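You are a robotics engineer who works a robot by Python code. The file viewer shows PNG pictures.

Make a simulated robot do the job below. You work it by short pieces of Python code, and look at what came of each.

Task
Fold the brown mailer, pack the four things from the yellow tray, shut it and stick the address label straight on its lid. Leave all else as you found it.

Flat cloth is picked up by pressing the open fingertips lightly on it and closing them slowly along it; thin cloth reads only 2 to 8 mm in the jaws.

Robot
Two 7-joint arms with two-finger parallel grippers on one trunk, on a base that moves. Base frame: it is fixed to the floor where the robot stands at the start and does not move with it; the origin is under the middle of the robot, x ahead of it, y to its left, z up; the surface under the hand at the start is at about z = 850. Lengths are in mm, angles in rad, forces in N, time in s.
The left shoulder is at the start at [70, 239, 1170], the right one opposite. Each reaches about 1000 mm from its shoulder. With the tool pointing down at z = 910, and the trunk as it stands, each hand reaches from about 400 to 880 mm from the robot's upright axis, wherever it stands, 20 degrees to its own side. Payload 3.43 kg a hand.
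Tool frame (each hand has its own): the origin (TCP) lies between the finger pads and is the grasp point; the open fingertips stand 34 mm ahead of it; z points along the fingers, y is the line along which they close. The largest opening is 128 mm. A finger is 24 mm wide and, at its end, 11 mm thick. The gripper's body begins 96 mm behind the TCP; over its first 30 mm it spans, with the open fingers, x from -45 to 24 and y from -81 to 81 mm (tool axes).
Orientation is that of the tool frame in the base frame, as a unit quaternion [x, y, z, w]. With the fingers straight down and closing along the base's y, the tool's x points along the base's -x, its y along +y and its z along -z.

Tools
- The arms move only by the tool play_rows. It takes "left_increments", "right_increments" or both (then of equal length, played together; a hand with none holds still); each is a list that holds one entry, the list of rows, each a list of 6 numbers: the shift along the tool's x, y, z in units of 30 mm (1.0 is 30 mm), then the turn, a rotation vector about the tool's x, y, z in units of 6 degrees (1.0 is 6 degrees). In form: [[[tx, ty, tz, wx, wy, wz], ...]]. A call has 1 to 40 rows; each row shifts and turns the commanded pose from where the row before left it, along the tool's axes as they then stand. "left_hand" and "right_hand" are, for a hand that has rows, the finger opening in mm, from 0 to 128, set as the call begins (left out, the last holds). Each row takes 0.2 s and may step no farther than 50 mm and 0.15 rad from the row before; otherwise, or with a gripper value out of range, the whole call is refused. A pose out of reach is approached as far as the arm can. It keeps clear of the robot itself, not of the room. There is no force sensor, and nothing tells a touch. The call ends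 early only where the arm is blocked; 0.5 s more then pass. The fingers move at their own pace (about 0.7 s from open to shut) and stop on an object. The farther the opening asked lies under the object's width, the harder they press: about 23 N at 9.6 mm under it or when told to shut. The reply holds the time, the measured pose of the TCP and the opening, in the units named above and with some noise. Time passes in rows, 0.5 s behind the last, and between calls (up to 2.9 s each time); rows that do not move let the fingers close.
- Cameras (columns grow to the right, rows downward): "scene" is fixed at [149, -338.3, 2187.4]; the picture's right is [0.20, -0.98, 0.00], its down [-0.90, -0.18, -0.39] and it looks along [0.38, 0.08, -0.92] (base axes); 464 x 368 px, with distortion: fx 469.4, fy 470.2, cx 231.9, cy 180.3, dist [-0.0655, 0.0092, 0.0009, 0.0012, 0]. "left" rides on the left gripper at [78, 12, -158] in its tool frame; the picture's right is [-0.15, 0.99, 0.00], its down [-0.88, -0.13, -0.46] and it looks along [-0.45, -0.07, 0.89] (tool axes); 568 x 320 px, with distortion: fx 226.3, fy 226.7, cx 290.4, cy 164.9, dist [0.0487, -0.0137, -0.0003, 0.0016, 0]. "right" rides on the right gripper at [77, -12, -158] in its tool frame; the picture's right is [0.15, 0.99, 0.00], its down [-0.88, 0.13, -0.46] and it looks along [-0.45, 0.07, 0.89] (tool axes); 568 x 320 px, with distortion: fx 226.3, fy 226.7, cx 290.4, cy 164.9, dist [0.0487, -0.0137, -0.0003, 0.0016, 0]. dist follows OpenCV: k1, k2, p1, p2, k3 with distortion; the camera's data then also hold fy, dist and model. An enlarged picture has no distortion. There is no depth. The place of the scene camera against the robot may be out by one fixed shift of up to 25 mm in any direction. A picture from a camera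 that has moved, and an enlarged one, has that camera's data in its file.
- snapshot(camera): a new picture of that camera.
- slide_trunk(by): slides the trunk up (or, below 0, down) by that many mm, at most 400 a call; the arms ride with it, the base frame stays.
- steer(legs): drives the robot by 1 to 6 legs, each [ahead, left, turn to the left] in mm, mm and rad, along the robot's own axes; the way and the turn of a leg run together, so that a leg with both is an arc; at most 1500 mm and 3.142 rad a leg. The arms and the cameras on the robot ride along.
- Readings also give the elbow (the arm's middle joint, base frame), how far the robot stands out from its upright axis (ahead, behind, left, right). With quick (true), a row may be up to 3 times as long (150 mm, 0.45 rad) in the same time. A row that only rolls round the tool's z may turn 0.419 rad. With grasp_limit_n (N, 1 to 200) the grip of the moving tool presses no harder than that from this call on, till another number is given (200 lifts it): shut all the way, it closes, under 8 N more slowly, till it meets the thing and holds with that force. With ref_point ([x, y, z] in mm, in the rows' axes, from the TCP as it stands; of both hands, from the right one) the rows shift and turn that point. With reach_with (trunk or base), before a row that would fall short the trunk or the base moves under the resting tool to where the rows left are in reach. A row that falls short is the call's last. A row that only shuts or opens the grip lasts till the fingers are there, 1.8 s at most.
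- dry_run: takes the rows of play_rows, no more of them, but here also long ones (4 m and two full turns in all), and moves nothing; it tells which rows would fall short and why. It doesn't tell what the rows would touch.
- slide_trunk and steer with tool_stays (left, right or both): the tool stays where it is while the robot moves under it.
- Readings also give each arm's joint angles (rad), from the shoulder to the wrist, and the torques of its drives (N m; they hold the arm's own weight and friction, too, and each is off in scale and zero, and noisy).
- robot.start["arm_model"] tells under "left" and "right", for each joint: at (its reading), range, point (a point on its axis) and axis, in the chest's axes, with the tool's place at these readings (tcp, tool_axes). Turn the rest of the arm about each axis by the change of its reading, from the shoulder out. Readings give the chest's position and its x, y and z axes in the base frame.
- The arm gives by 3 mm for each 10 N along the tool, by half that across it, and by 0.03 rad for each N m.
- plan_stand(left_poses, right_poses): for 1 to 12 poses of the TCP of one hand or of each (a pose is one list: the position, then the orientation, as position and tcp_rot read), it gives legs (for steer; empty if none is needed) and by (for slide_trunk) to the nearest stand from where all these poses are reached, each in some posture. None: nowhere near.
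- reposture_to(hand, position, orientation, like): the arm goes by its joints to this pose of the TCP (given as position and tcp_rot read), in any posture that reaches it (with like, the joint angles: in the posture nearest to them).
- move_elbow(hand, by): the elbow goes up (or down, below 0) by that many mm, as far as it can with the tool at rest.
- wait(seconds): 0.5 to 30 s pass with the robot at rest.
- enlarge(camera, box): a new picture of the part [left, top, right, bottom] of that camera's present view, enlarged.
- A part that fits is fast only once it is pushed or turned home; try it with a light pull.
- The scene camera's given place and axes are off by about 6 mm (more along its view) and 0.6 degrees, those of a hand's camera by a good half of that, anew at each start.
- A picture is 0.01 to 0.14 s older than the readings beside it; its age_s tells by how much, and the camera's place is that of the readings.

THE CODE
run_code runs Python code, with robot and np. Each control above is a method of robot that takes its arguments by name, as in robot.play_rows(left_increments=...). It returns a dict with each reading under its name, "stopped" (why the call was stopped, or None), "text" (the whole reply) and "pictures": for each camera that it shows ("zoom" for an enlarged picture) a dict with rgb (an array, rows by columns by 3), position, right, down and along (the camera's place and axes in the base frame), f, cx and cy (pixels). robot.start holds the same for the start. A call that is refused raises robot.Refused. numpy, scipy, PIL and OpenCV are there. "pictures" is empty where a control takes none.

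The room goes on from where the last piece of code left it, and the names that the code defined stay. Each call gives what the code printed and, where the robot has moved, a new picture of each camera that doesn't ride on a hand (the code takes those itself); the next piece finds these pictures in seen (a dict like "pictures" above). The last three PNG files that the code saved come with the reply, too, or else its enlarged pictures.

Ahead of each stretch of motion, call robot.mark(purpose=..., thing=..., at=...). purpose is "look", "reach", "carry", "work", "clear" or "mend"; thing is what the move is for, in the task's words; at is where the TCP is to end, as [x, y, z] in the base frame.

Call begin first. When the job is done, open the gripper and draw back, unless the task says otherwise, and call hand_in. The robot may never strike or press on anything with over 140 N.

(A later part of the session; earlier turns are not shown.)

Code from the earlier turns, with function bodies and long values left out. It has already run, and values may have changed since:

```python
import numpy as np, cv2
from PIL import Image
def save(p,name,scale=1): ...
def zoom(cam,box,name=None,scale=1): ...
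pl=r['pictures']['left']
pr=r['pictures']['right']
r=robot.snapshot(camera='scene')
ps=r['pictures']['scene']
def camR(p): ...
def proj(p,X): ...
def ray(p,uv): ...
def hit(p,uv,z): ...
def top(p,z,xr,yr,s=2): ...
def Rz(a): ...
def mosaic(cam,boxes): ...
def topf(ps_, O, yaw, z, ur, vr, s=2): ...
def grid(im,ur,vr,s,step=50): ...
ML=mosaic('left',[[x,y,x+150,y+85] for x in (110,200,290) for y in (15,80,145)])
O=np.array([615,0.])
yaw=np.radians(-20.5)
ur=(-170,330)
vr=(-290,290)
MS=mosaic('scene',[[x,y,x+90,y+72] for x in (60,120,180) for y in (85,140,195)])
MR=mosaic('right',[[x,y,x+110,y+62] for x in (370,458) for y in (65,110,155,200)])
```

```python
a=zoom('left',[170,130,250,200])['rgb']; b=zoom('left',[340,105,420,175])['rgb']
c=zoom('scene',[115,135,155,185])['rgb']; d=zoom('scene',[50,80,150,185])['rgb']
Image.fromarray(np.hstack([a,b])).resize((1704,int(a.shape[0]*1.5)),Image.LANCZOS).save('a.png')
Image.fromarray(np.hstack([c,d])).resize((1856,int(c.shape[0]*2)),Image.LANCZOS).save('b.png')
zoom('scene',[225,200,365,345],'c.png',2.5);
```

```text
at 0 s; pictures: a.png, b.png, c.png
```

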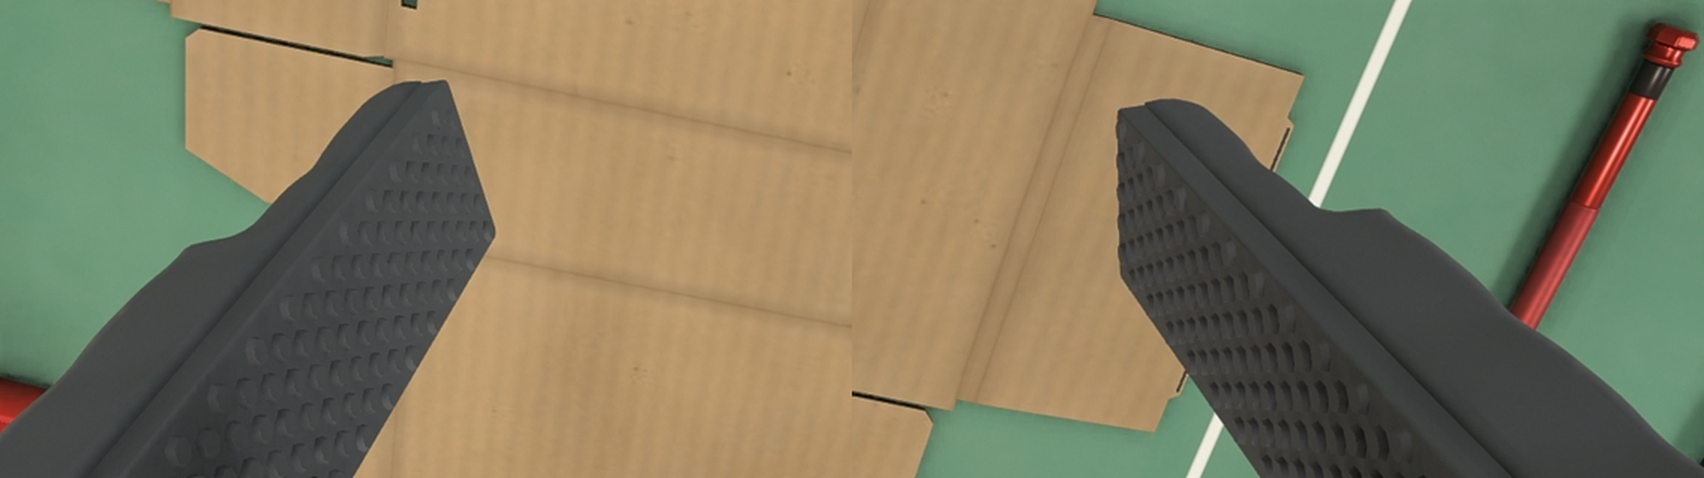

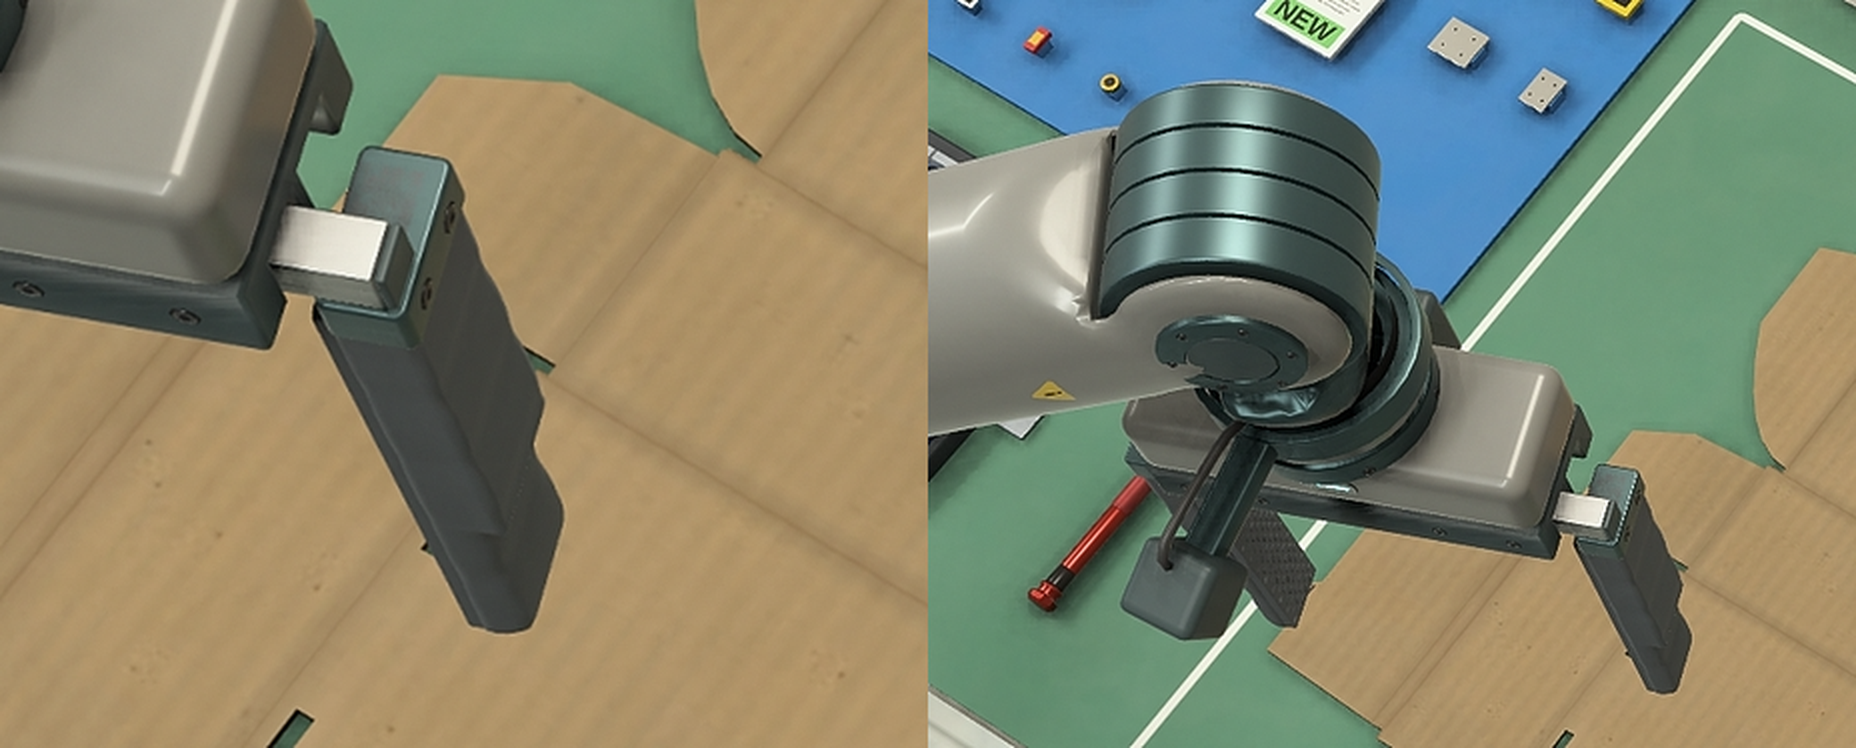

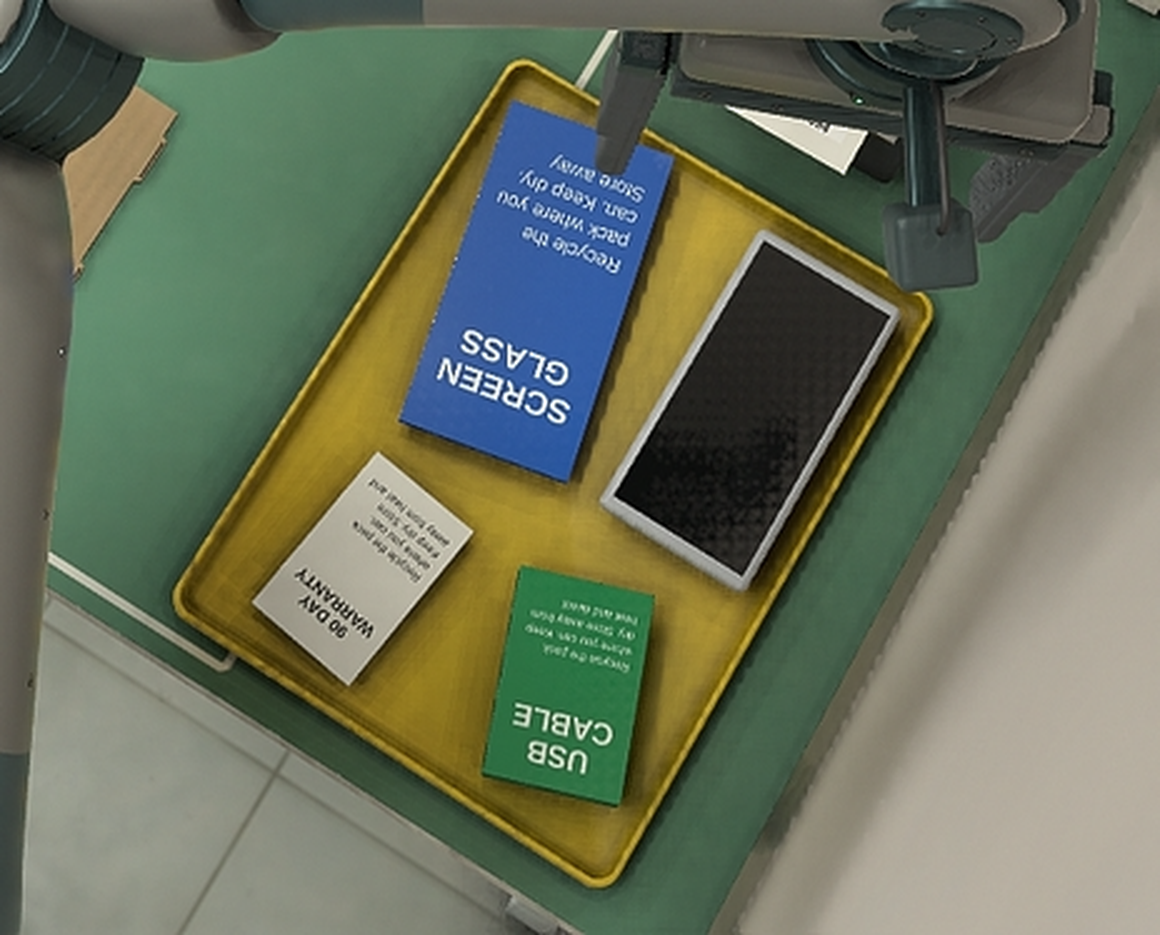

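```python
from scipy.spatial.transform import Rotation as Rot, Slerp
S=dict(robot.start)
def pose(h,r=None):
    r=r or S
    return np.array(r[h+'_position'],float), Rot.from_quat(r[h+'_tcp_rot']).as_matrix()
def totool(p,h,uv,axis,val):
    P,R=pose(h); o=R.T@(np.array(p['position'])-P); v=ray(p,uv)@R
    return o+v*((val-o[axis])/v[:,axis])[:,None]
pa=zoom('left',[170,130,250,200]); pb=zoom('left',[340,105,420,175])
print(totool(pa,'left',np.array([[446,81],[495,234],[355,477],[100,477]])/1.5,1,-63.9).round(1))
print(totool(pb,'left',np.array([[1119-852,109],[1121-852,272],[1260-852,477],[1480-852,477]])/1.5,1,63.9).round(1))
# outer silhouette of finger on plane x=+11
print(totool(pa,'left',np.array([[446,81],[415,82],[395,86],[370,100],[345,130],[310,175],[245,228],[188,246],[100,335],[30,420]])/1.5,0,11).round(1))
print(totool(pb,'left',np.array([[1119-852,109],[1145-852,102],[1175-852,99],[1205-852,110],[1255-852,160],[1320-852,207],[1380-852,210],[1490-852,275],[1650-852,430]])/1.5,0,11).round(1))
def tri(obs):
    A=np.zeros((3,3)); b=np.zeros(3); L=[]
    for p,uv in obs:
        v=ray(p,uv)[0]; M=np.eye(3)-np.outer(v,v); A+=M; b+=M@np.array(p['position']); L.append((M,np.array(p['position'])))
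    X=np.linalg.solve(A,b); return X,[round(float(np.linalg.norm(M@(X-o))),1) for M,o in L]
def tri_top(items,O,yaw,z,ur,vr,s):
    A=np.zeros((3,3)); b=np.zeros(3); L=[]
    for c,(x,y) in items:
        X=Rz(yaw)@np.array([ur[1]-y/s,vr[1]-x/s,0])+np.array([O[0],O[1],z]); c=np.array(c); v=(X-c)/np.linalg.norm(X-c)
        M=np.eye(3)-np.outer(v,v); A+=M; b+=M@c; L.append((M,c))
    X=np.linalg.solve(A,b); return X.round(1),[round(float(np.linalg.norm(M@(X-o))),1) for M,o in L]
for l,r_ in [((1323,679),(1312,686)),((1318,981),(1307,989)),((133,664),(121,665)),((313,540),(302,542)),((1146,549),(1136,556)),((982,1147),(972,1153)),((300,648),(290,651))]:
    print(tri_top([(pl['position'],l),(pr['position'],r_)],O,yaw,851,ur,vr,2.5))
```

```text
[[ 15.9 -63.9  26.1]
 [ -5.9 -63.9  26. ]
 [ -6.7 -63.9 -27.2]
 [ 17.3 -63.9 -60.1]]
[[  8.7  63.9  48.9]
 [-15.5  63.9  49.3]
 [-15.8  63.9  -9.3]
 [ 11.   63.9 -56. ]]
[[ 11.  -70.   40.9]
 [ 11.  -74.9  42.4]
 [ 11.  -77.6  41.9]
 [ 11.  -79.6  37.5]
 [ 11.  -79.2  27.1]
 [ 11.  -78.3  13. ]
 [ 11.  -80.6  -0.6]
 [ 11.  -86.   -3.5]
 [ 11.  -86.1 -22.9]
 [ 11.  -84.6 -38.5]]
[[ 11.   62.2  41.9]
 [ 11.   65.9  43.3]
 [ 11.   69.6  42.7]
 [ 11.   71.7  36.6]
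 [ 11.   71.3  16.5]
 [ 11.   72.6  -0.1]
 [ 11.   77.7  -3.1]
 [ 11.   80.3 -22. ]
 [ 11.   78.2 -52.4]]
(array([ 584.5, -241.6,  854.7]), [0.7, 0.7])
(array([ 472.8, -197.9,  854.8]), [0.9, 0.9])
(array([756.8, 198.4, 854.2]), [0.4, 0.4])
(array([777.7, 114.2, 854.2]), [0.1, 0.1])
(array([ 657.4, -194. ,  854.5]), [0.8, 0.8])
(array([458.1, -50.2, 854.3]), [0.6, 0.6])
(array([739.1, 134. , 854.1]), [0.1, 0.1])
at 0 s; pictures: 047_zoom.png, 048_zoom.png
```

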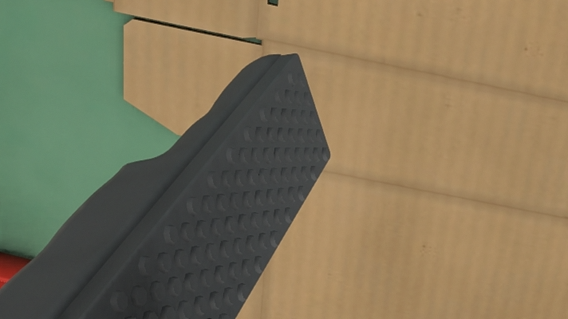

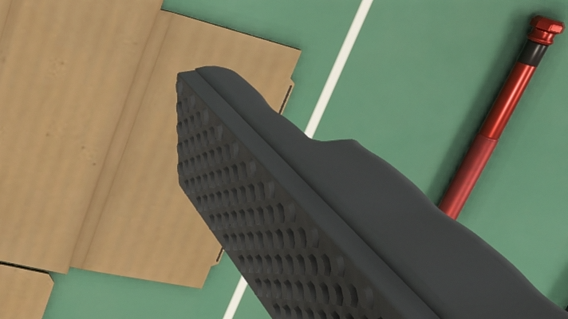

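```python
pc=zoom('right',[150,110,250,210]); pd=zoom('right',[340,130,440,230])
pa=zoom('left',[150,130,250,230]); pb=zoom('left',[345,110,445,210])
def tick(im,s=2,step=50):
    im=cv2.resize(im,None,fx=s,fy=s,interpolation=cv2.INTER_CUBIC)
    return im
def bright(im): return np.clip(((im/255.)**0.6)*300,0,255).astype(np.uint8)
Image.fromarray(np.vstack([np.hstack([bright(tick(pa['rgb'],1.5)),bright(tick(pb['rgb'],1.5))]),np.hstack([bright(tick(pc['rgb'],1.5)),bright(tick(pd['rgb'],1.5))])])).save('a.png')
print(pa['rgb'].shape,[ (p['f'],p['cx'],p['cy']) for p in (pa,pb,pc,pd)])
for h,p in (('left',pa),('right',pc)):
    P,R=pose(h); print(R.T@(p['position']-P), (camR(p)@R).round(4))
```

```text
(319, 568, 3) [(725.7, 570.5, 111.4), (727.6, -46.4, 175.0), (726.4, 570.9, 175.0), (727.6, -30.7, 111.4)]
[  76.97564602   12.25397565 -157.5       ] [[-0.1467  0.9892 -0.001 ]
 [-0.8806 -0.131  -0.4554]
 [-0.4506 -0.0659  0.8903]]
[  77.37855924  -10.64075712 -157.02144076] [[ 1.483e-01  9.889e-01  2.000e-04]
 [-8.809e-01  1.322e-01 -4.544e-01]
 [-4.494e-01  6.720e-02  8.908e-01]]
at 0 s; pictures: a.png
```

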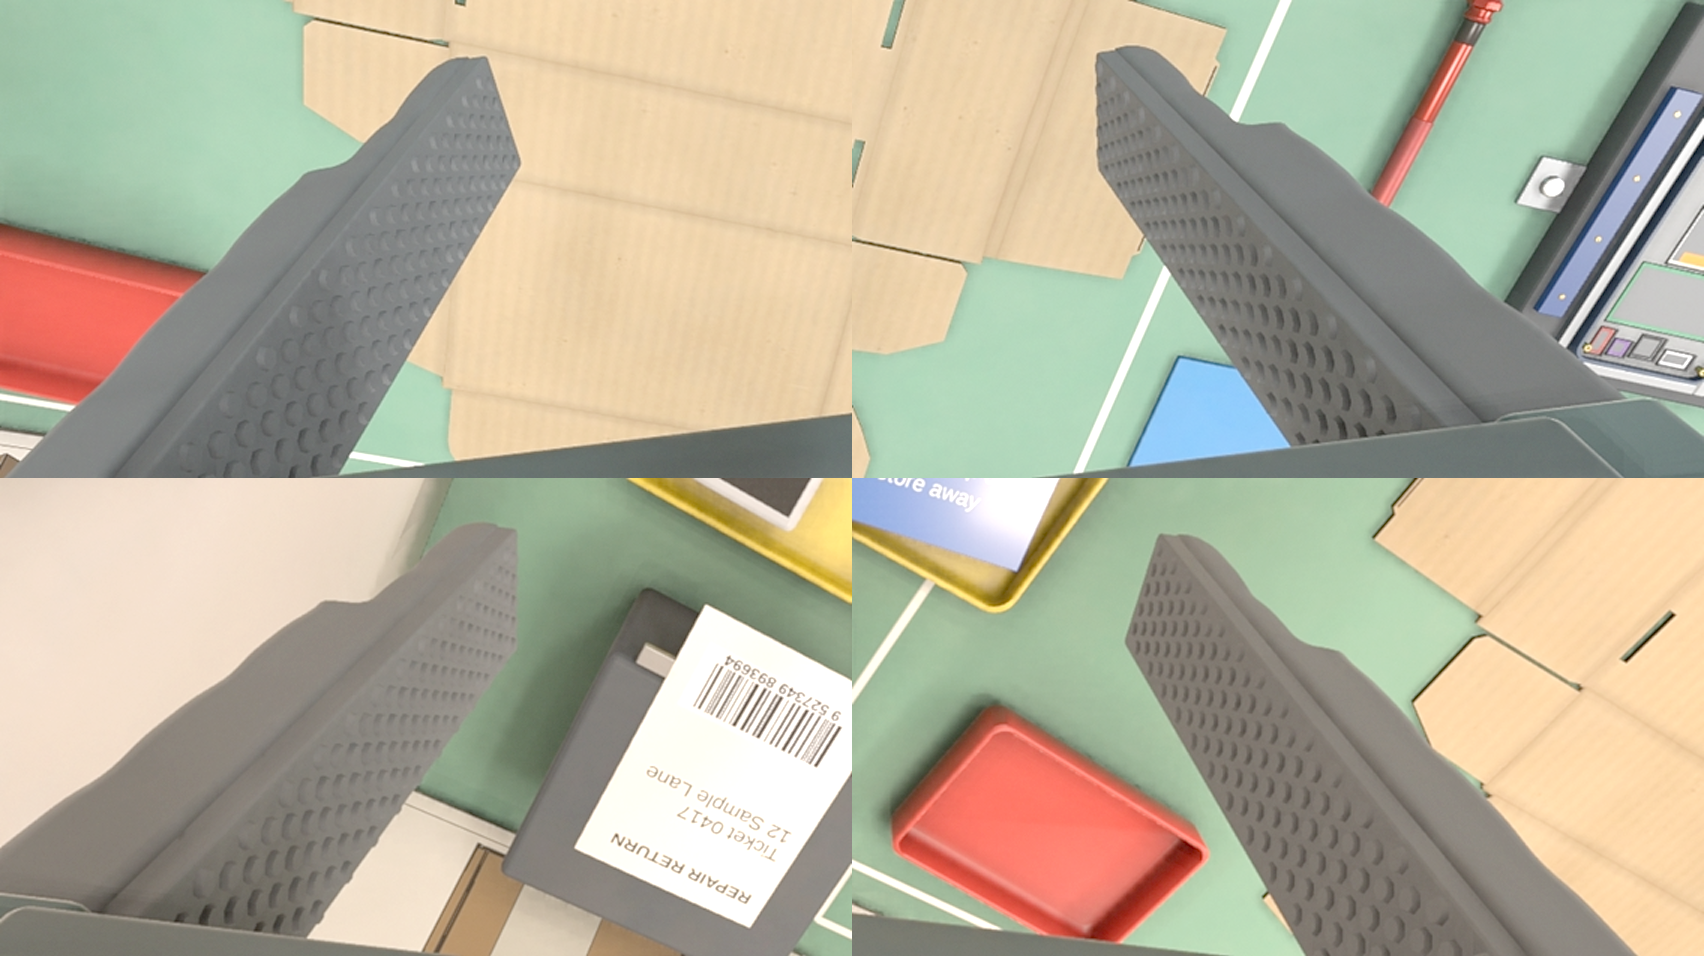

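```python
from scipy.optimize import least_squares
def orth(R):
    U,S_,Vt=np.linalg.svd(R); return U@Vt
# nominal mounts (rows: right, down, along in tool axes)
NOM={'left':(np.array([77.5,11.7,-157.6]),orth(np.array([[-0.1474,0.9891,-0.0002],[-0.8808,-0.1315,-0.455],[-0.450,-0.0667,0.8905]]))),
     'right':(np.array([77.5,-11.7,-157.6]),orth(np.array([[0.1474,0.9891,0.0002],[-0.8808,0.1315,-0.455],[-0.450,0.0667,0.8905]])))}
# average the given mount over several readings
for h in ('left','right'):
    ts=[];Rs=[]
    for i in range(8):
        r=robot.snapshot(camera=h); p=r['pictures'][h]
        if h+'_position' in r: P,R=pose(h,r)
        else: P,R=pose(h)
        ts.append(np.r_[p['position']]); Rs.append(camR(p))
    print(h,list(r.keys()),np.mean(ts,0),np.std(ts,0), np.std(Rs,0).max())
def nrm(p,x,y):
    u=(x+0.5)/1.5-0.5; v=(y+0.5)/1.5-0.5
    return np.array([(u-p['cx'])/p['f'],(v-p['cy'])/p['f']])
FE={'left':dict(pts=[((1,-1),nrm(pa,486,57)),((-1,-1),nrm(pa,521,162)),((1,1),nrm(pb,245,54)),((-1,1),nrm(pb,246,168))],
                edge=[(-1,nrm(pa,338,477)),(1,nrm(pb,436,446))], body=[nrm(pa,315,477),nrm(pa,851,414),nrm(pb,208,477),nrm(pb,648,420)]),
    'right':dict(pts=[((1,-1),nrm(pc,515,51)),((-1,-1),nrm(pc,518,163)),((1,1),nrm(pd,308,56)),((-1,1),nrm(pd,274,163))],
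                edge=[(-1,nrm(pc,307,452)),(1,nrm(pd,453,477))], body=[])}
def mount(h,x):
    t,R=NOM[h]; return t+x[:3], Rot.from_rotvec(x[3:6]).as_matrix()@R
def res(x):
    out=[]; w,zt,hw,sl=x[12:16]
    for i,h in enumerate(('left','right')):
        t,R=mount(h,x[6*i:6*i+6])
        def pj(X): c=R@(np.array(X)-t); return c[:2]/c[2]
        for (sx,sy),n in FE[h]['pts']: out+=list((pj([sx*w,sy*hw,zt])-n)*726/0.8)
        for sy,n in FE[h]['edge']:
            a=pj([-w,sy*hw,zt]); b=pj([-w-sl,sy*hw,-30]); d=(b-a)/np.linalg.norm(b-a); e=n-a
            out.append((d[0]*e[1]-d[1]*e[0])*726/0.8)
        out+=list(x[6*i:6*i+3]/2.5)+list(x[6*i+3:6*i+6]/0.005)
    out+=[(zt-34)/0.7,(hw-64)/0.5,sl/3]
    return np.array(out)
sol=least_squares(res,np.r_[np.zeros(12),11.5,34,64,0]); print(sol.x.round(4)); print(res(sol.x).round(1))
```

```text
left ['stopped', 'text', 'taken', 'pictures'] [ 500.4   77.3 1299.1] [5.68434189e-14 0.00000000e+00 2.27373675e-13] 2.220446049250313e-16
right ['stopped', 'text', 'taken', 'pictures'] [ 453.  -501.2 1280.1] [0.00000000e+00 5.68434189e-14 2.27373675e-13] 1.1102230246251565e-16
[-1.38760e+00  3.31800e+00 -1.32400e+00  3.30000e-03 -5.30000e-03
 -1.60000e-03 -2.78090e+00 -6.39600e-01  8.79300e-01  1.10000e-03
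 -1.60000e-03  3.40000e-03  1.11785e+01  3.40347e+01  6.41048e+01
  4.33900e-01]
[ 0.6  0.5 -0.4 -0.2 -0.2  0.3  0.5 -0.3 -0.2  0.  -0.6  1.3 -0.5  0.7
 -1.1 -0.3  1.9 -0.8 -1.7  1.7  0.1  0.   0.2 -1.1 -0.1 -0.4 -1.1 -0.3
  0.4  0.2 -0.3  0.7  0.   0.2  0.1]
at 0 s; pictures: none, as the robot has not moved
```

```python
CAL={'left':sol.x[:6].copy(),'right':sol.x[6:12].copy()}
def fix(p,h):
    if h=='scene': 
        q=dict(p)
        if 'SC' in globals():
            q['position']=np.array(p['position'])+SC[:3]; R=camR(p)@Rot.from_rotvec(SC[3:]).as_matrix().T
            q['right'],q['down'],q['along']=R
        return q
    t0,R0=NOM[h]; Rt=camR(p).T@R0; P=np.array(p['position'])-Rt@t0
    t,R=mount(h,CAL[h]); q=dict(p); q['position']=P+Rt@t; q['right'],q['down'],q['along']=R@Rt.T
    q['tool']=(P,Rt); return q
def top2uv(p,xy,O=O,yaw=yaw,z=851,ur=ur,vr=vr,s=2.5):
    x,y=xy; X=Rz(yaw)@np.array([ur[1]-y/s,vr[1]-x/s,0])+np.array([O[0],O[1],z]); return proj(p,X)[0]
PTS=[((1323,679),(1312,686),(1347,684)),((1318,981),(1307,989),None),((133,664),(121,665),None),((313,540),(302,542),(325,550)),((1146,549),(1136,556),None),((982,1147),(972,1153),(1010,1162)),((300,648),(290,651),None)]
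for l,r_,s_ in PTS:
    X,e=tri([(fix(pl,'left'),top2uv(pl,l)),(fix(pr,'right'),top2uv(pr,r_))]); print(X.round(1),e, None if s_ is None else (hit(ps,top2uv(ps,s_),X[2])[0]-X).round(1))
```

```text
[ 588.4 -239.3  850.1] [1.2, 1.2] [ -7.4 -13.4   0. ]
[ 475.5 -195.5  849.7] [1.4, 1.4] None
[762.1 206.  850.1] [1.3, 1.3] None
[783.  120.5 850.4] [1.4, 1.4] [-8.7 -9.   0. ]
[ 661.9 -191.2  850.2] [1.4, 1.4] None
[460.3 -46.3 849.2] [1.2, 1.2] [-11.  -12.9   0. ]
[744.1 140.7 850. ] [1.6, 1.6] None
at 0 s; pictures: none, as the robot has not moved
```

```python
L_pts={'slotLB':(473,732),'slotLF':(470,906),'slotRB':(979.5,738),'slotRF':(976.5,912.5),
'fwL':(458,1140),'fwR':(982,1147),'sideL_B':(133,664),'sideL_F':(129,965),'sideR_B':(1323,679),'sideR_F':(1318,981),
'outL_B':(300,648),'outL_F':(296,985),'outR_B':(1154,659),'outR_F':(1150,996),'earFL1':(305,1093),'earFL2':(366,1128),'earFL3':(307,1000),'earFR1':(1137,1105),
'earBL1':(313,540),'earBL2':(375,507),'bwL':(468,497),'lidR':(976,180),'lidflapL':(356,352),'creaseB':(720,657),'creaseF':(720,987),'sideCreaseL':(455,820),'sideCreaseR':(994,825),'strip_R':(1168,825),'tabR':(1329,742),'tableedge1':(100,1190),'tableedge2':(900,1201)}
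W={k:hit(fix(pl,'left'),top2uv(pl,v),851)[0] for k,v in L_pts.items()}
C=np.mean([W[k] for k in ('slotLB','slotLF','slotRB','slotRF')],0)
d=(W['sideL_B']+W['sideL_F']-W['sideR_B']-W['sideR_F']); Y0=np.arctan2(d[1],d[0])-np.pi/2
print(C,np.degrees(Y0))
for k in W: print(k,(Rz(-Y0)@(W[k]-C))[:2].round(1))
O=C[:2].copy(); yaw=Y0
print('robot',Rz(-Y0)@(np.array([-2.7,2.9,851])-C))
MS2=mosaic('scene',[[x,y,x+232,y+184] for x in (0,116,232) for y in (0,92,184)])
ur2=(-700,520); vr2=(-800,700)
Image.fromarray(grid(topf(MS2,O+[-9,-12],yaw,850,ur2,vr2,1),ur2,vr2,1,100)).save('a.png')
```

```text
[619.81276693   5.19127453 851.        ] -21.294876695777422
slotLB [ 34.9 101.5]
slotLF [-35.1 101.7]
slotRB [  35.1 -101.7]
slotRF [ -34.9 -101.5]
fwL [-129.1  105.1]
fwR [-128.8 -105. ]
sideL_B [ 60.6 239. ]
sideL_F [-60.7 238.7]
sideR_B [  60.4 -238.5]
sideR_F [ -60.5 -238.2]
outL_B [ 67.9 171.7]
outL_F [-67.8 171.2]
outR_B [  67.6 -171. ]
outR_F [ -67.4 -171.3]
earFL1 [-111.1  166.9]
earFL2 [-124.9  142.1]
earFL3 [-73.7 166.7]
earFR1 [-111.1 -166.7]
earBL1 [111.4 167.1]
earBL2 [125.  142.4]
bwL [129.4 105. ]
lidR [259.1 -97.1]
lidflapL [187.3 151. ]
creaseB [66.3  2.7]
creaseF [-66.2   0.8]
sideCreaseL [ -0.6 108.2]
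sideCreaseR [   0.2 -108. ]
strip_R [   1.2 -177.5]
tabR [  35.2 -241.3]
tableedge1 [-151.4  248.9]
tableedge2 [-151.   -72.5]
robot [-579.17778437 -228.21150064    0.        ]
at 0 s; pictures: a.png
```

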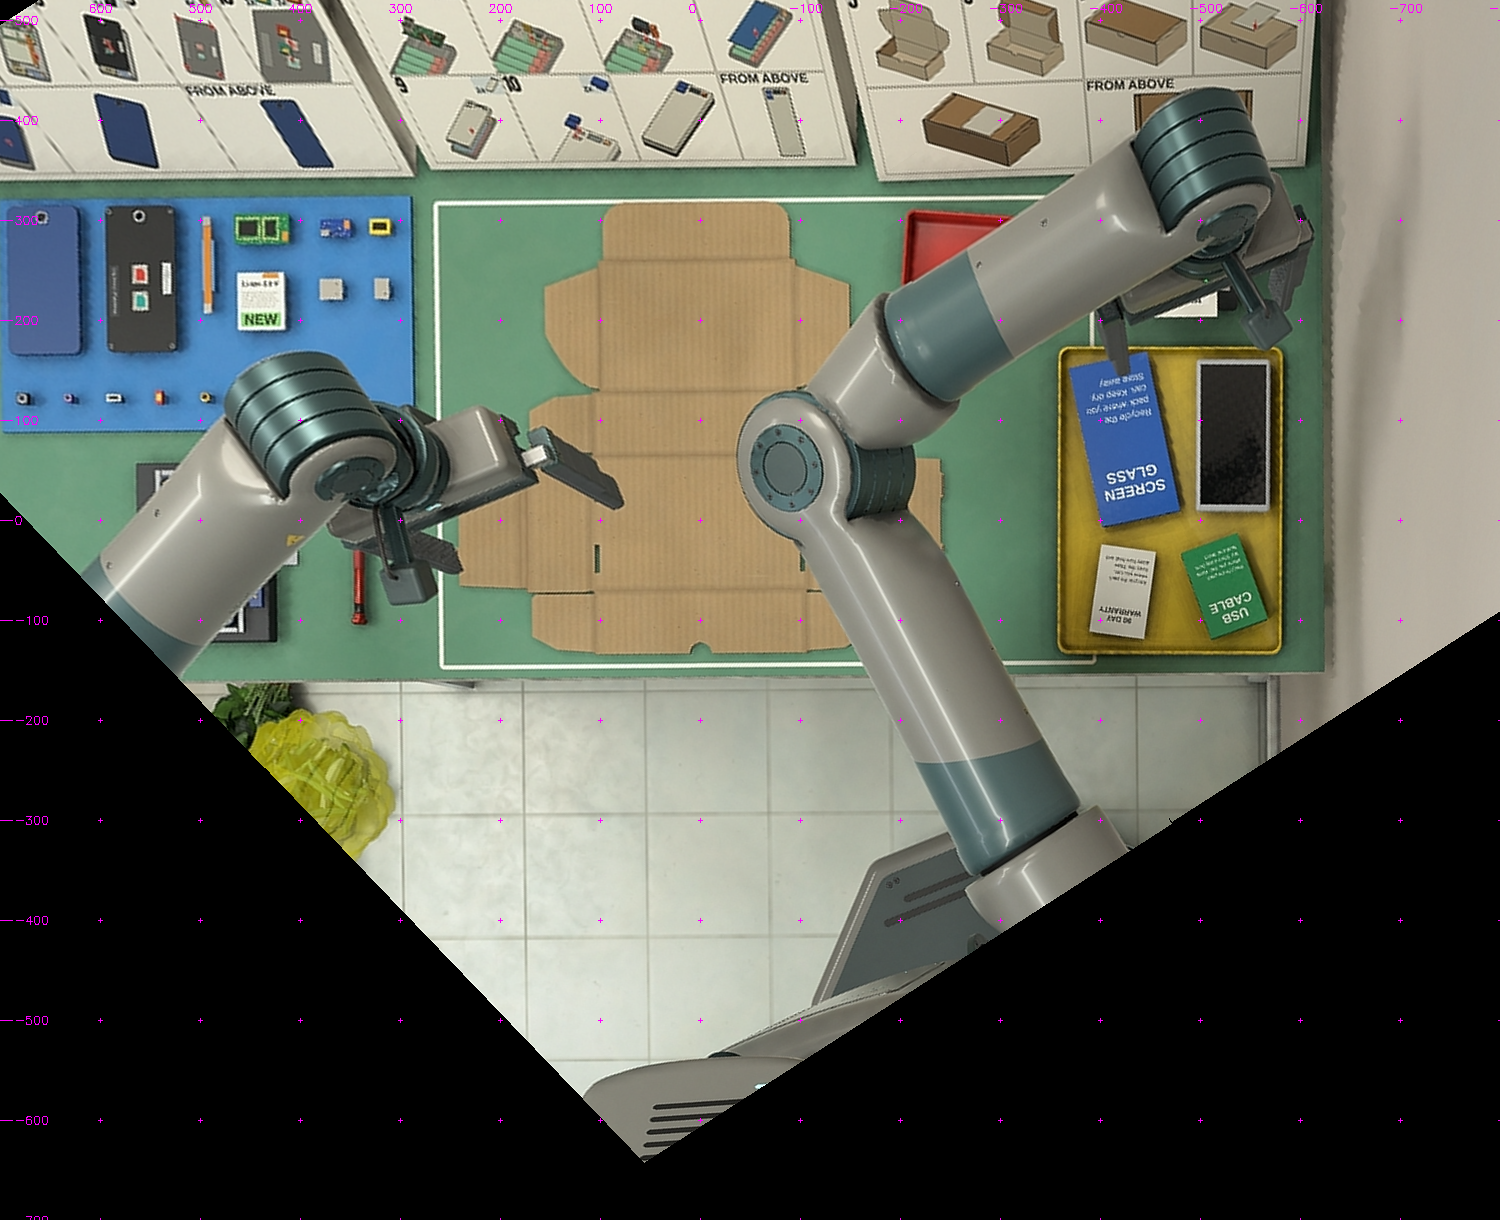

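```python
AM=robot.start['arm_model']
def fk(h,q,full=False):
    m=AM[h]; R=np.eye(3); t=np.zeros(3); pts=[]; axs=[]
    for i in range(7):
        p=np.array(m['point'][i]); a=np.array(m['axis'][i]); a=a/np.linalg.norm(a)
        pts.append(R@p+t); axs.append(R@a)
        Ri=Rot.from_rotvec(a*(q[i]-m['at'][i])).as_matrix()
        t=R@(p-Ri@p)+t; R=R@Ri
    P=R@np.array(m['tcp'])+t; Rt=R@orth(np.array(m['tool_axes']).T)
    return (P,Rt,np.array(pts),np.array(axs)) if full else (P,Rt)
def ik(h,P,R,q0,it=60):
    q=np.array(q0,float); rg=np.array(AM[h]['range'])
    for k in range(it):
        p,r,pts,axs=fk(h,q,True)
        e=np.r_[(P-p)/300,Rot.from_matrix(R@r.T).as_rotvec()]
        J=np.vstack([np.cross(axs,p-pts).T/300,axs.T])
        Ji=J.T@np.linalg.inv(J@J.T+1e-4*np.eye(6))
        mid=rg.mean(1); hf=(rg[:,1]-rg[:,0])/2; g=-0.05*((q-mid)/hf)**7
        dq=Ji@e+(np.eye(7)-Ji@J)@g
        dq*=min(1,0.25/np.abs(dq).max()); q=np.clip(q+dq,rg[:,0]+0.02,rg[:,1]-0.02)
        if np.linalg.norm(e)<2e-4 and k>3: break
    return q,np.linalg.norm(e[:3])*300,np.linalg.norm(e[3:])
def Rx(a): return Rot.from_rotvec([a,0,0]).as_matrix()
def Ry(a): return Rot.from_rotvec([0,a,0]).as_matrix()
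rad=np.radians
DOWN=np.diag([-1.,1,-1])
def ori(yawd=0,tu=0,tv=0):
    # in box axes: yaw of the hand, then lean of the wrist toward +u (tu) and toward +v (tv), degrees
    return Rx(-rad(tv))@Ry(rad(tu))@Rz(rad(yawd))@DOWN
T=849.
def test(h,seq,stand,zc=1170):
    q=np.array(robot.start[h+'_joint angles']); P0,R0=fk(h,q)
    for name,tip,R in seq:
        P=np.array(tip,float)-34*R[:,2]+np.array([-stand[0]-8,-stand[1],T-zc])
        sl=Slerp([0,1],Rot.from_matrix([R0,R])); worst=0
        for s in np.linspace(0,1,12)[1:]:
            q,e,er=ik(h,P0+(P-P0)*s,sl(s).as_matrix(),q,25); worst=max(worst,e)
        P0,R0=P,R; el=fk(h,q,True)[2][3]+np.array([stand[0]+8,stand[1],zc-T])
        print(f'{h} {name:12s}',q.round(2),round(worst,1),round(er,3),el.round(0))
for sy in (90,-90):
    test('right',[('front',[-95,40,0],ori(sy,0,0)),('front2',[-5,40,40],ori(sy,0,0)),('lidflap',[210,-120,0],ori(0,0,0)),('lidflap2',[210,-120,10],ori(0,0,-45)),('wall',[66,-100,40],ori(sy,0,-45)),('side',[0,-210,0],ori(0)),('side2',[0,-100,65],ori(0,0,-70)),('side3',[0,-104,15],ori(0)),('phone',[85,-533,0],ori(0)),('put',[0,0,5],ori(sy))],(-540,0))
for sy in (90,-90):
    test('left',[('hold',[0,195,0],ori(sy,0,15)),('hold2',[0,60,0],ori(sy,0,35)),('side',[0,210,0],ori(0)),('side2',[0,100,65],ori(0,0,70)),('side3',[0,104,15],ori(0))],(-540,0))
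```

```text
right front        [ 0.44 -0.38 -0.25  2.08  1.67  1.99  0.9 ] 306.1 0.945 [-269.  -72.  -21.]
right front2       [ 0.73 -0.38  0.01  1.91  1.67  1.99  0.9 ] 350.2 0.904 [-176.  -80.   49.]
right lidflap      [ 1.08 -0.38  0.56  1.1   2.37  1.96  2.9 ] 338.6 0.076 [-97. -96. 158.]
right lidflap2     [ 1.58 -0.33  1.99  1.08  1.93  1.75  2.38] 71.4 0.0 [ -52. -129.  313.]
right wall         [ 1.98 -0.38  2.5   1.76  1.59  1.51  0.37] 4.9 0.012 [-86. -98. 459.]
right side         [ 2.18 -0.38  2.55  2.05  1.31  0.73  2.08] 97.1 0.216 [-121.  -97.  532.]
right side2        [ 1.88 -0.24  2.55  1.88  1.6   1.85  1.65] 77.4 0.001 [ -59. -157.  426.]
right side3        [ 2.28 -0.38  2.55  2.11  1.34  0.74  2.26] 204.4 0.472 [-144.  -97.  566.]
right phone        [ 1.85 -0.    2.17  1.41  1.14  1.06  1.94] 163.3 0.0 [ -51. -264.  424.]
right put          [ 2.33 -0.38  2.55  2.18  1.45  0.73  0.82] 313.1 0.738 [-157.  -97.  582.]
right front        [ 0.79 -0.38  0.1   1.79  1.15  1.99  2.98] 416.2 1.207 [-160.  -83.   65.]
right front2       [ 0.97 -0.38  0.33  1.72  1.29  1.99  2.98] 432.3 1.005 [-118.  -90.  121.]
right lidflap      [ 1.08 -0.38  0.56  1.1   2.37  1.96  2.9 ] 416.6 0.077 [-97. -96. 158.]
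right lidflap2     [ 1.58 -0.33  1.99  1.08  1.93  1.75  2.38] 71.4 0.0 [ -52. -129.  313.]
right wall         [ 1.98 -0.38  2.51  1.76  1.58  1.5   2.98] 1.2 0.532 [-87. -97. 462.]
right side         [ 2.18 -0.38  2.55  2.05  1.31  0.73  2.08] 97.1 0.216 [-121.  -97.  532.]
right side2        [ 1.88 -0.24  2.55  1.88  1.6   1.85  1.65] 77.4 0.001 [ -59. -157.  426.]
right side3        [ 2.28 -0.38  2.55  2.11  1.34  0.74  2.26] 204.4 0.472 [-144.  -97.  566.]
right phone        [ 1.85 -0.    2.17  1.41  1.14  1.06  1.94] 163.3 0.0 [ -51. -264.  424.]
right put          [ 2.3  -0.38  2.55  2.19  1.49  0.72  2.98] 311.1 0.283 [-148.  -97.  572.]
left hold         [ 1.52  0.89 -1.68  2.01 -1.54  1.22 -0.47] 0.0 0.0 [-173.  552.  304.]
left hold2        [ 1.35  0.78 -1.56  1.99 -1.52  0.94 -0.45] 0.0 0.0 [-148.  518.  250.]
left side         [ 1.54  0.77 -1.69  2.01 -1.64  1.46 -1.9 ] 0.0 0.0 [-139.  516.  311.]
left side2        [ 0.92  0.98 -1.14  1.88 -0.84  0.8  -2.81] 0.0 0.0 [-251.  580.  174.]
left side3        [ 1.54  0.54 -1.64  1.95 -1.62  1.5  -1.72] 0.0 0.0 [-83. 431. 310.]
left hold         [ 1.41  0.89 -1.54  2.01 -1.58  1.3  -2.98] 0.0 0.632 [-177.  553.  278.]
left hold2        [ 1.22  0.77 -1.39  1.99 -1.57  1.05 -2.98] 0.0 0.605 [-155.  515.  216.]
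left side         [ 1.62  0.76 -1.79  2.01 -1.62  1.39 -1.89] 0.0 0.0 [-136.  513.  331.]
left side2        [ 0.96  0.99 -1.2   1.88 -0.81  0.78 -2.83] 0.0 0.0 [-248.  582.  183.]
left side3        [ 1.58  0.53 -1.69  1.95 -1.6   1.47 -1.72] 0.0 0.0 [-82. 430. 321.]
at 0 s; pictures: none, as the robot has not moved
```

```python
def mkrows(P0,R0,poses):
    rows=[]; P,R=P0,R0
    for Pn,Rn in poses:
        rows.append([*(R.T@(Pn-P)/30),*(Rot.from_matrix(R.T@Rn).as_rotvec()/rad(6))]); P,R=Pn,Rn
    return [[round(float(x),5) for x in r] for r in rows]
def lin(P0,R0,P1,R1,n):
    sl=Slerp([0,1],Rot.from_matrix([R0,R1])); return [(P0+(P1-P0)*s,sl(s).as_matrix()) for s in np.linspace(0,1,n+1)[1:]]
P0,R0=pose('right')
off=np.array([540,0,T])
Pg=np.array([-100,30,90.])+off; Rg=ori(-90)
r=robot.dry_run(right_increments=[mkrows(P0,R0,lin(P0,R0,Pg,Rg,20))]); print(r['text'])
Pm=np.array([-40,-280,300.])+off; Rm=ori(0,-55,0)
r=robot.dry_run(right_increments=[mkrows(P0,R0,lin(P0,R0,Pm,Rm,12)+lin(Pm,Rm,Pg,Rg,20))]); print(r['text'])
q0=np.array(robot.start['right_joint angles'])
for seed in ([1.4,0.5,-1.5,1.9,-1.6,1.6,-0.3],[1.4,0.5,-1.5,1.9,1.6,-1.6,2.6]):
    q1,e,er=ik('right',Pg-np.array([8,0,1170]),Rg,seed); print(q1.round(2),e,er)
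    for s in np.linspace(0,1,9):
        p,R,pts,_=fk('right',q0+(q1-q0)*s,True); o=np.array([8-540,0,1170-T]); print((p+o).round(),(pts[3]+o).round(),(pts[5]+o).round(),R[:,2].round(2))
```

```text
right hand would fall short: row 6, 7, 8, 9, 10, 11, 12, 13, 14, 15, 16, 17, 18, 19, 20 (row 6: the arm would meet the robot's body; short by 8.0 mm and 0.017 rad; another posture of the arm reaches the last pose; with reach_with the robot looks for a place from which the rows are in reach)
right hand would fall short: row 10, 11, 12, 13, 14, 15, 16, 17, 18, 19, 20, 21, 22, 23, 24, 25, 26, 27, 28, 29, 30, 31, 32 (row 10: joint 3, 4 at its end (1 is at the shoulder); short by 8.0 mm and 0.035 rad; another posture of the arm reaches the last pose; with reach_with the robot looks for a place from which the rows are in reach)
[ 1.51  0.22 -1.5   2.06 -1.59  1.65  0.27] 0.005286122736013146 2.140777446986567e-05
[ -12. -490.  280.] [ -43. -187.  368.] [ -14. -490.  516.] [ 0.01 -0.   -1.  ]
[-122. -511.  388.] [ -42. -203.  369.] [ -54. -446.  604.] [-0.29 -0.28 -0.92]
[-223. -454.  491.] [ -41. -217.  369.] [ -87. -372.  666.] [-0.58 -0.35 -0.74]
[-290. -331.  553.] [ -40. -229.  365.] [-108. -278.  693.] [-0.77 -0.23 -0.59]
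[-312. -180.  549.] [ -39. -240.  358.] [-116. -178.  681.] [-0.83 -0.01 -0.56]
[-289.  -45.  478.] [ -39. -252.  347.] [-115.  -86.  632.] [-0.74  0.18 -0.65]
[-234.   41.  358.] [ -39. -266.  333.] [-107.  -15.  549.] [-0.53  0.24 -0.81]
[-165.   64.  220.] [ -40. -283.  317.] [-100.   25.  444.] [-0.27  0.16 -0.95]
[-100.   30.   90.] [ -43. -302.  300.] [-100.   30.  326.] [-0.  0. -1.]
[ 1.56  0.23 -1.56  2.06  1.58 -1.58  2.98] 0.005031864698918267 0.4267522788625636
[ -12. -490.  280.] [ -43. -187.  368.] [ -14. -490.  516.] [ 0.01 -0.   -1.  ]
[ -52. -609.  440.] [ -42. -203.  372.] [ -56. -445.  609.] [ 0.02 -0.7  -0.72]
[-118. -602.  666.] [ -42. -217.  375.] [ -92. -367.  673.] [-0.11 -0.99 -0.03]
[-180. -437.  855.] [ -41. -228.  374.] [-116. -270.  701.] [-0.27 -0.71  0.65]
[-210. -169.  909.] [ -40. -240.  369.] [-126. -168.  688.] [-0.36 -0.    0.93]
[-196.   89.  790.] [ -40. -252.  361.] [-124.  -76.  637.] [-0.3   0.7   0.65]
[-155.  226.  543.] [ -40. -266.  350.] [-115.   -6.  552.] [-0.17  0.99 -0.04]
[-116.  194.  275.] [ -40. -283.  336.] [-105.   31.  444.] [-0.05  0.69 -0.72]
[-100.   30.   90.] [ -43. -303.  321.] [-100.   30.  326.] [-0.  0. -1.]
at 0 s; pictures: scene
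```

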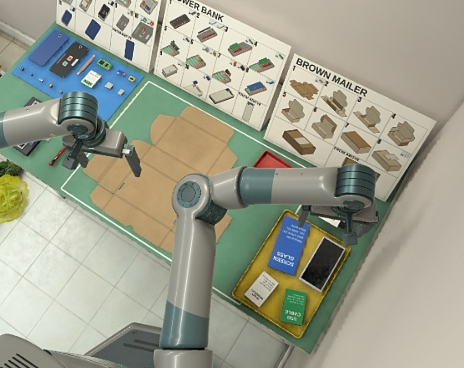

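```python
def B2W(x): return Rz(yaw)@np.array(x,float)+np.array([O[0],O[1],T])
def W2B(X): return Rz(-yaw)@(np.array(X,float)-np.array([O[0],O[1],T]))
robot.mark(purpose='reach',thing='brown mailer',at=B2W([40,62,293]).round().tolist())
r=robot.steer(legs=[[81,218,float(yaw)+0.001]]); S=r; print(r['text'])
print(W2B([*r['robot x, y, heading'][:2],T]))
pl2=robot.snapshot(camera='left')['pictures']['left']; pr2=robot.snapshot(camera='right')['pictures']['right']
save(pl2,'l.png',2); save(pr2,'r.png',2)
```

```text
time_s: 2.2
left_position: [684.6, 53.5, 1141.8]
left_tcp_rot: [0.186, 0.983, 0.0, -0.001]
left_width: 127.8
left_joint angles: [1.824, 0.384, -1.358, 1.653, -1.306, 1.852, -1.81]
left_joint torques: [28.97, -1.01, 9.16, -3.55, 0.01, -0.04, 0.23]
left_elbow: [687.1, 379.0, 1279.5]
right_position: [439.3, -447.7, 1122.4]
right_tcp_rot: [0.186, 0.982, -0.001, -0.001]
right_width: 128.0
right_joint angles: [1.641, -0.192, 1.126, 1.717, 1.428, 2.012, 1.567]
right_joint torques: [25.16, 0.14, -13.01, 0.65, -0.45, 0.17, 0.12]
right_elbow: [514.5, -150.7, 1211.3]
trunk travel left (down, up): [-650.0, 290.0]
robot x, y, heading: [118.2, 204.5, -0.378]
stands out: [625.0, 299.0, 445.0, 570.0]
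chest position: [128.2, 200.3, 1170.0]
chest axes: [[0.9307, -0.3657, -0.005], [0.3657, 0.9307, -0.0002], [0.0048, -0.0016, 1.0]]
[-539.74704079    3.53099969    0.        ]
at 2 s; pictures: scene, l.png, r.png
```

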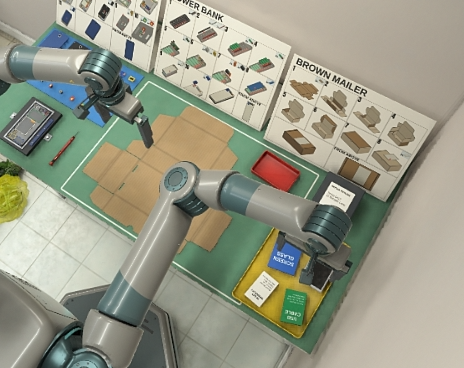

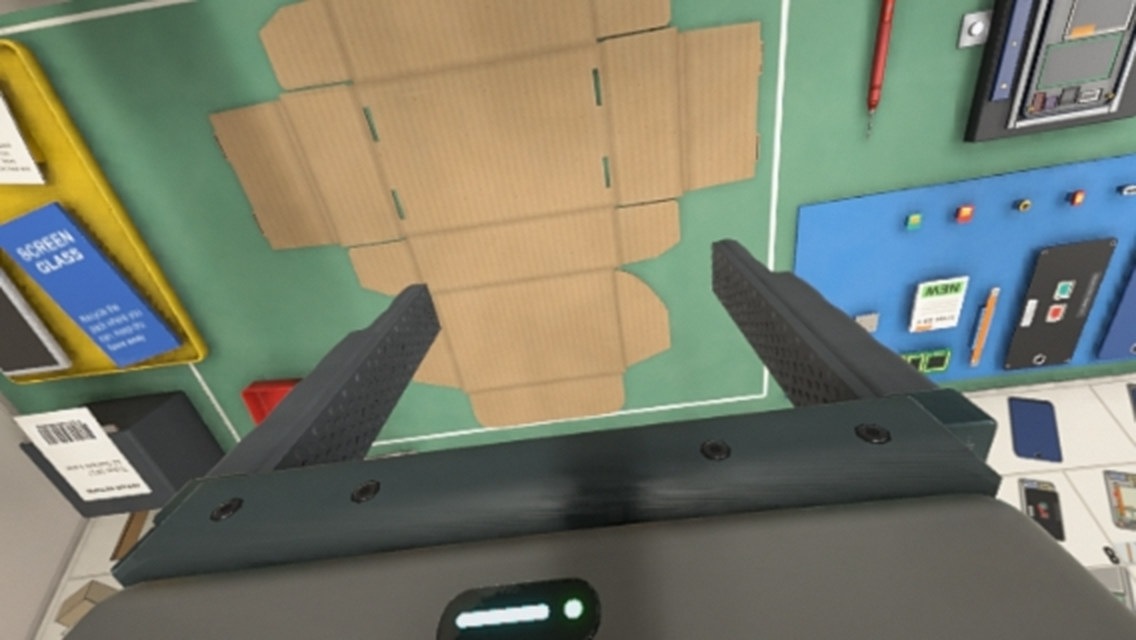

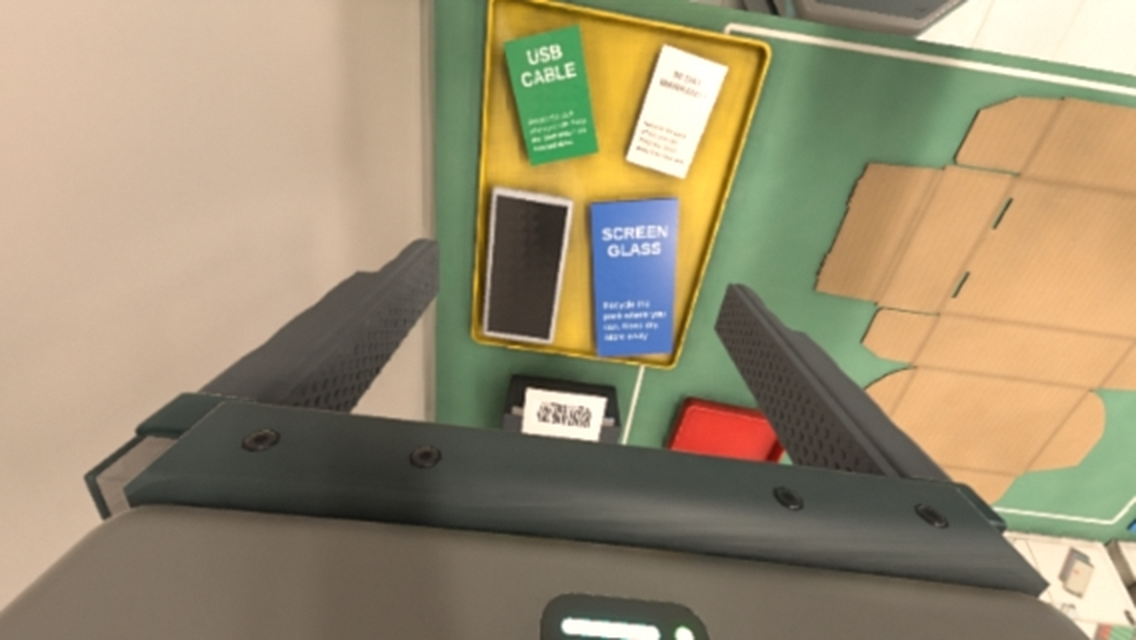

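```python
def Z(cam,box): return fix(zoom(cam,box),cam)
ML2=[Z('left',[x,y,x+150,y+85]) for x in (90,180,270) for y in (0,65,130)]
MR2=[Z('right',[x,y,x+120,y+68]) for x in (390,448) for y in (35,90,145,200)]
TRAY_R=[Z('right',[235,y,395,y+90]) for y in (0,60,140)]
LAB_L=Z('left',[0,180,140,270]); TRAY_L=Z('left',[0,50,130,200])
LAB_S=zoom('scene',[300,160,380,224]); POST=zoom('scene',[315,145,385,200])
Image.fromarray(grid(topf(ML2,O,yaw,851,ur,vr,2.5),ur,vr,2.5)).save('a.png')
Image.fromarray(grid(topf(MR2,O,yaw,851,ur,vr,2.5),ur,vr,2.5)).save('b.png')
Image.fromarray(np.hstack([cv2.resize(LAB_L['rgb'],(1136,638)),cv2.resize(POST['rgb'],(792,638))])).save('c.png')
```

```text
at 2 s; pictures: a.png, b.png, c.png
```

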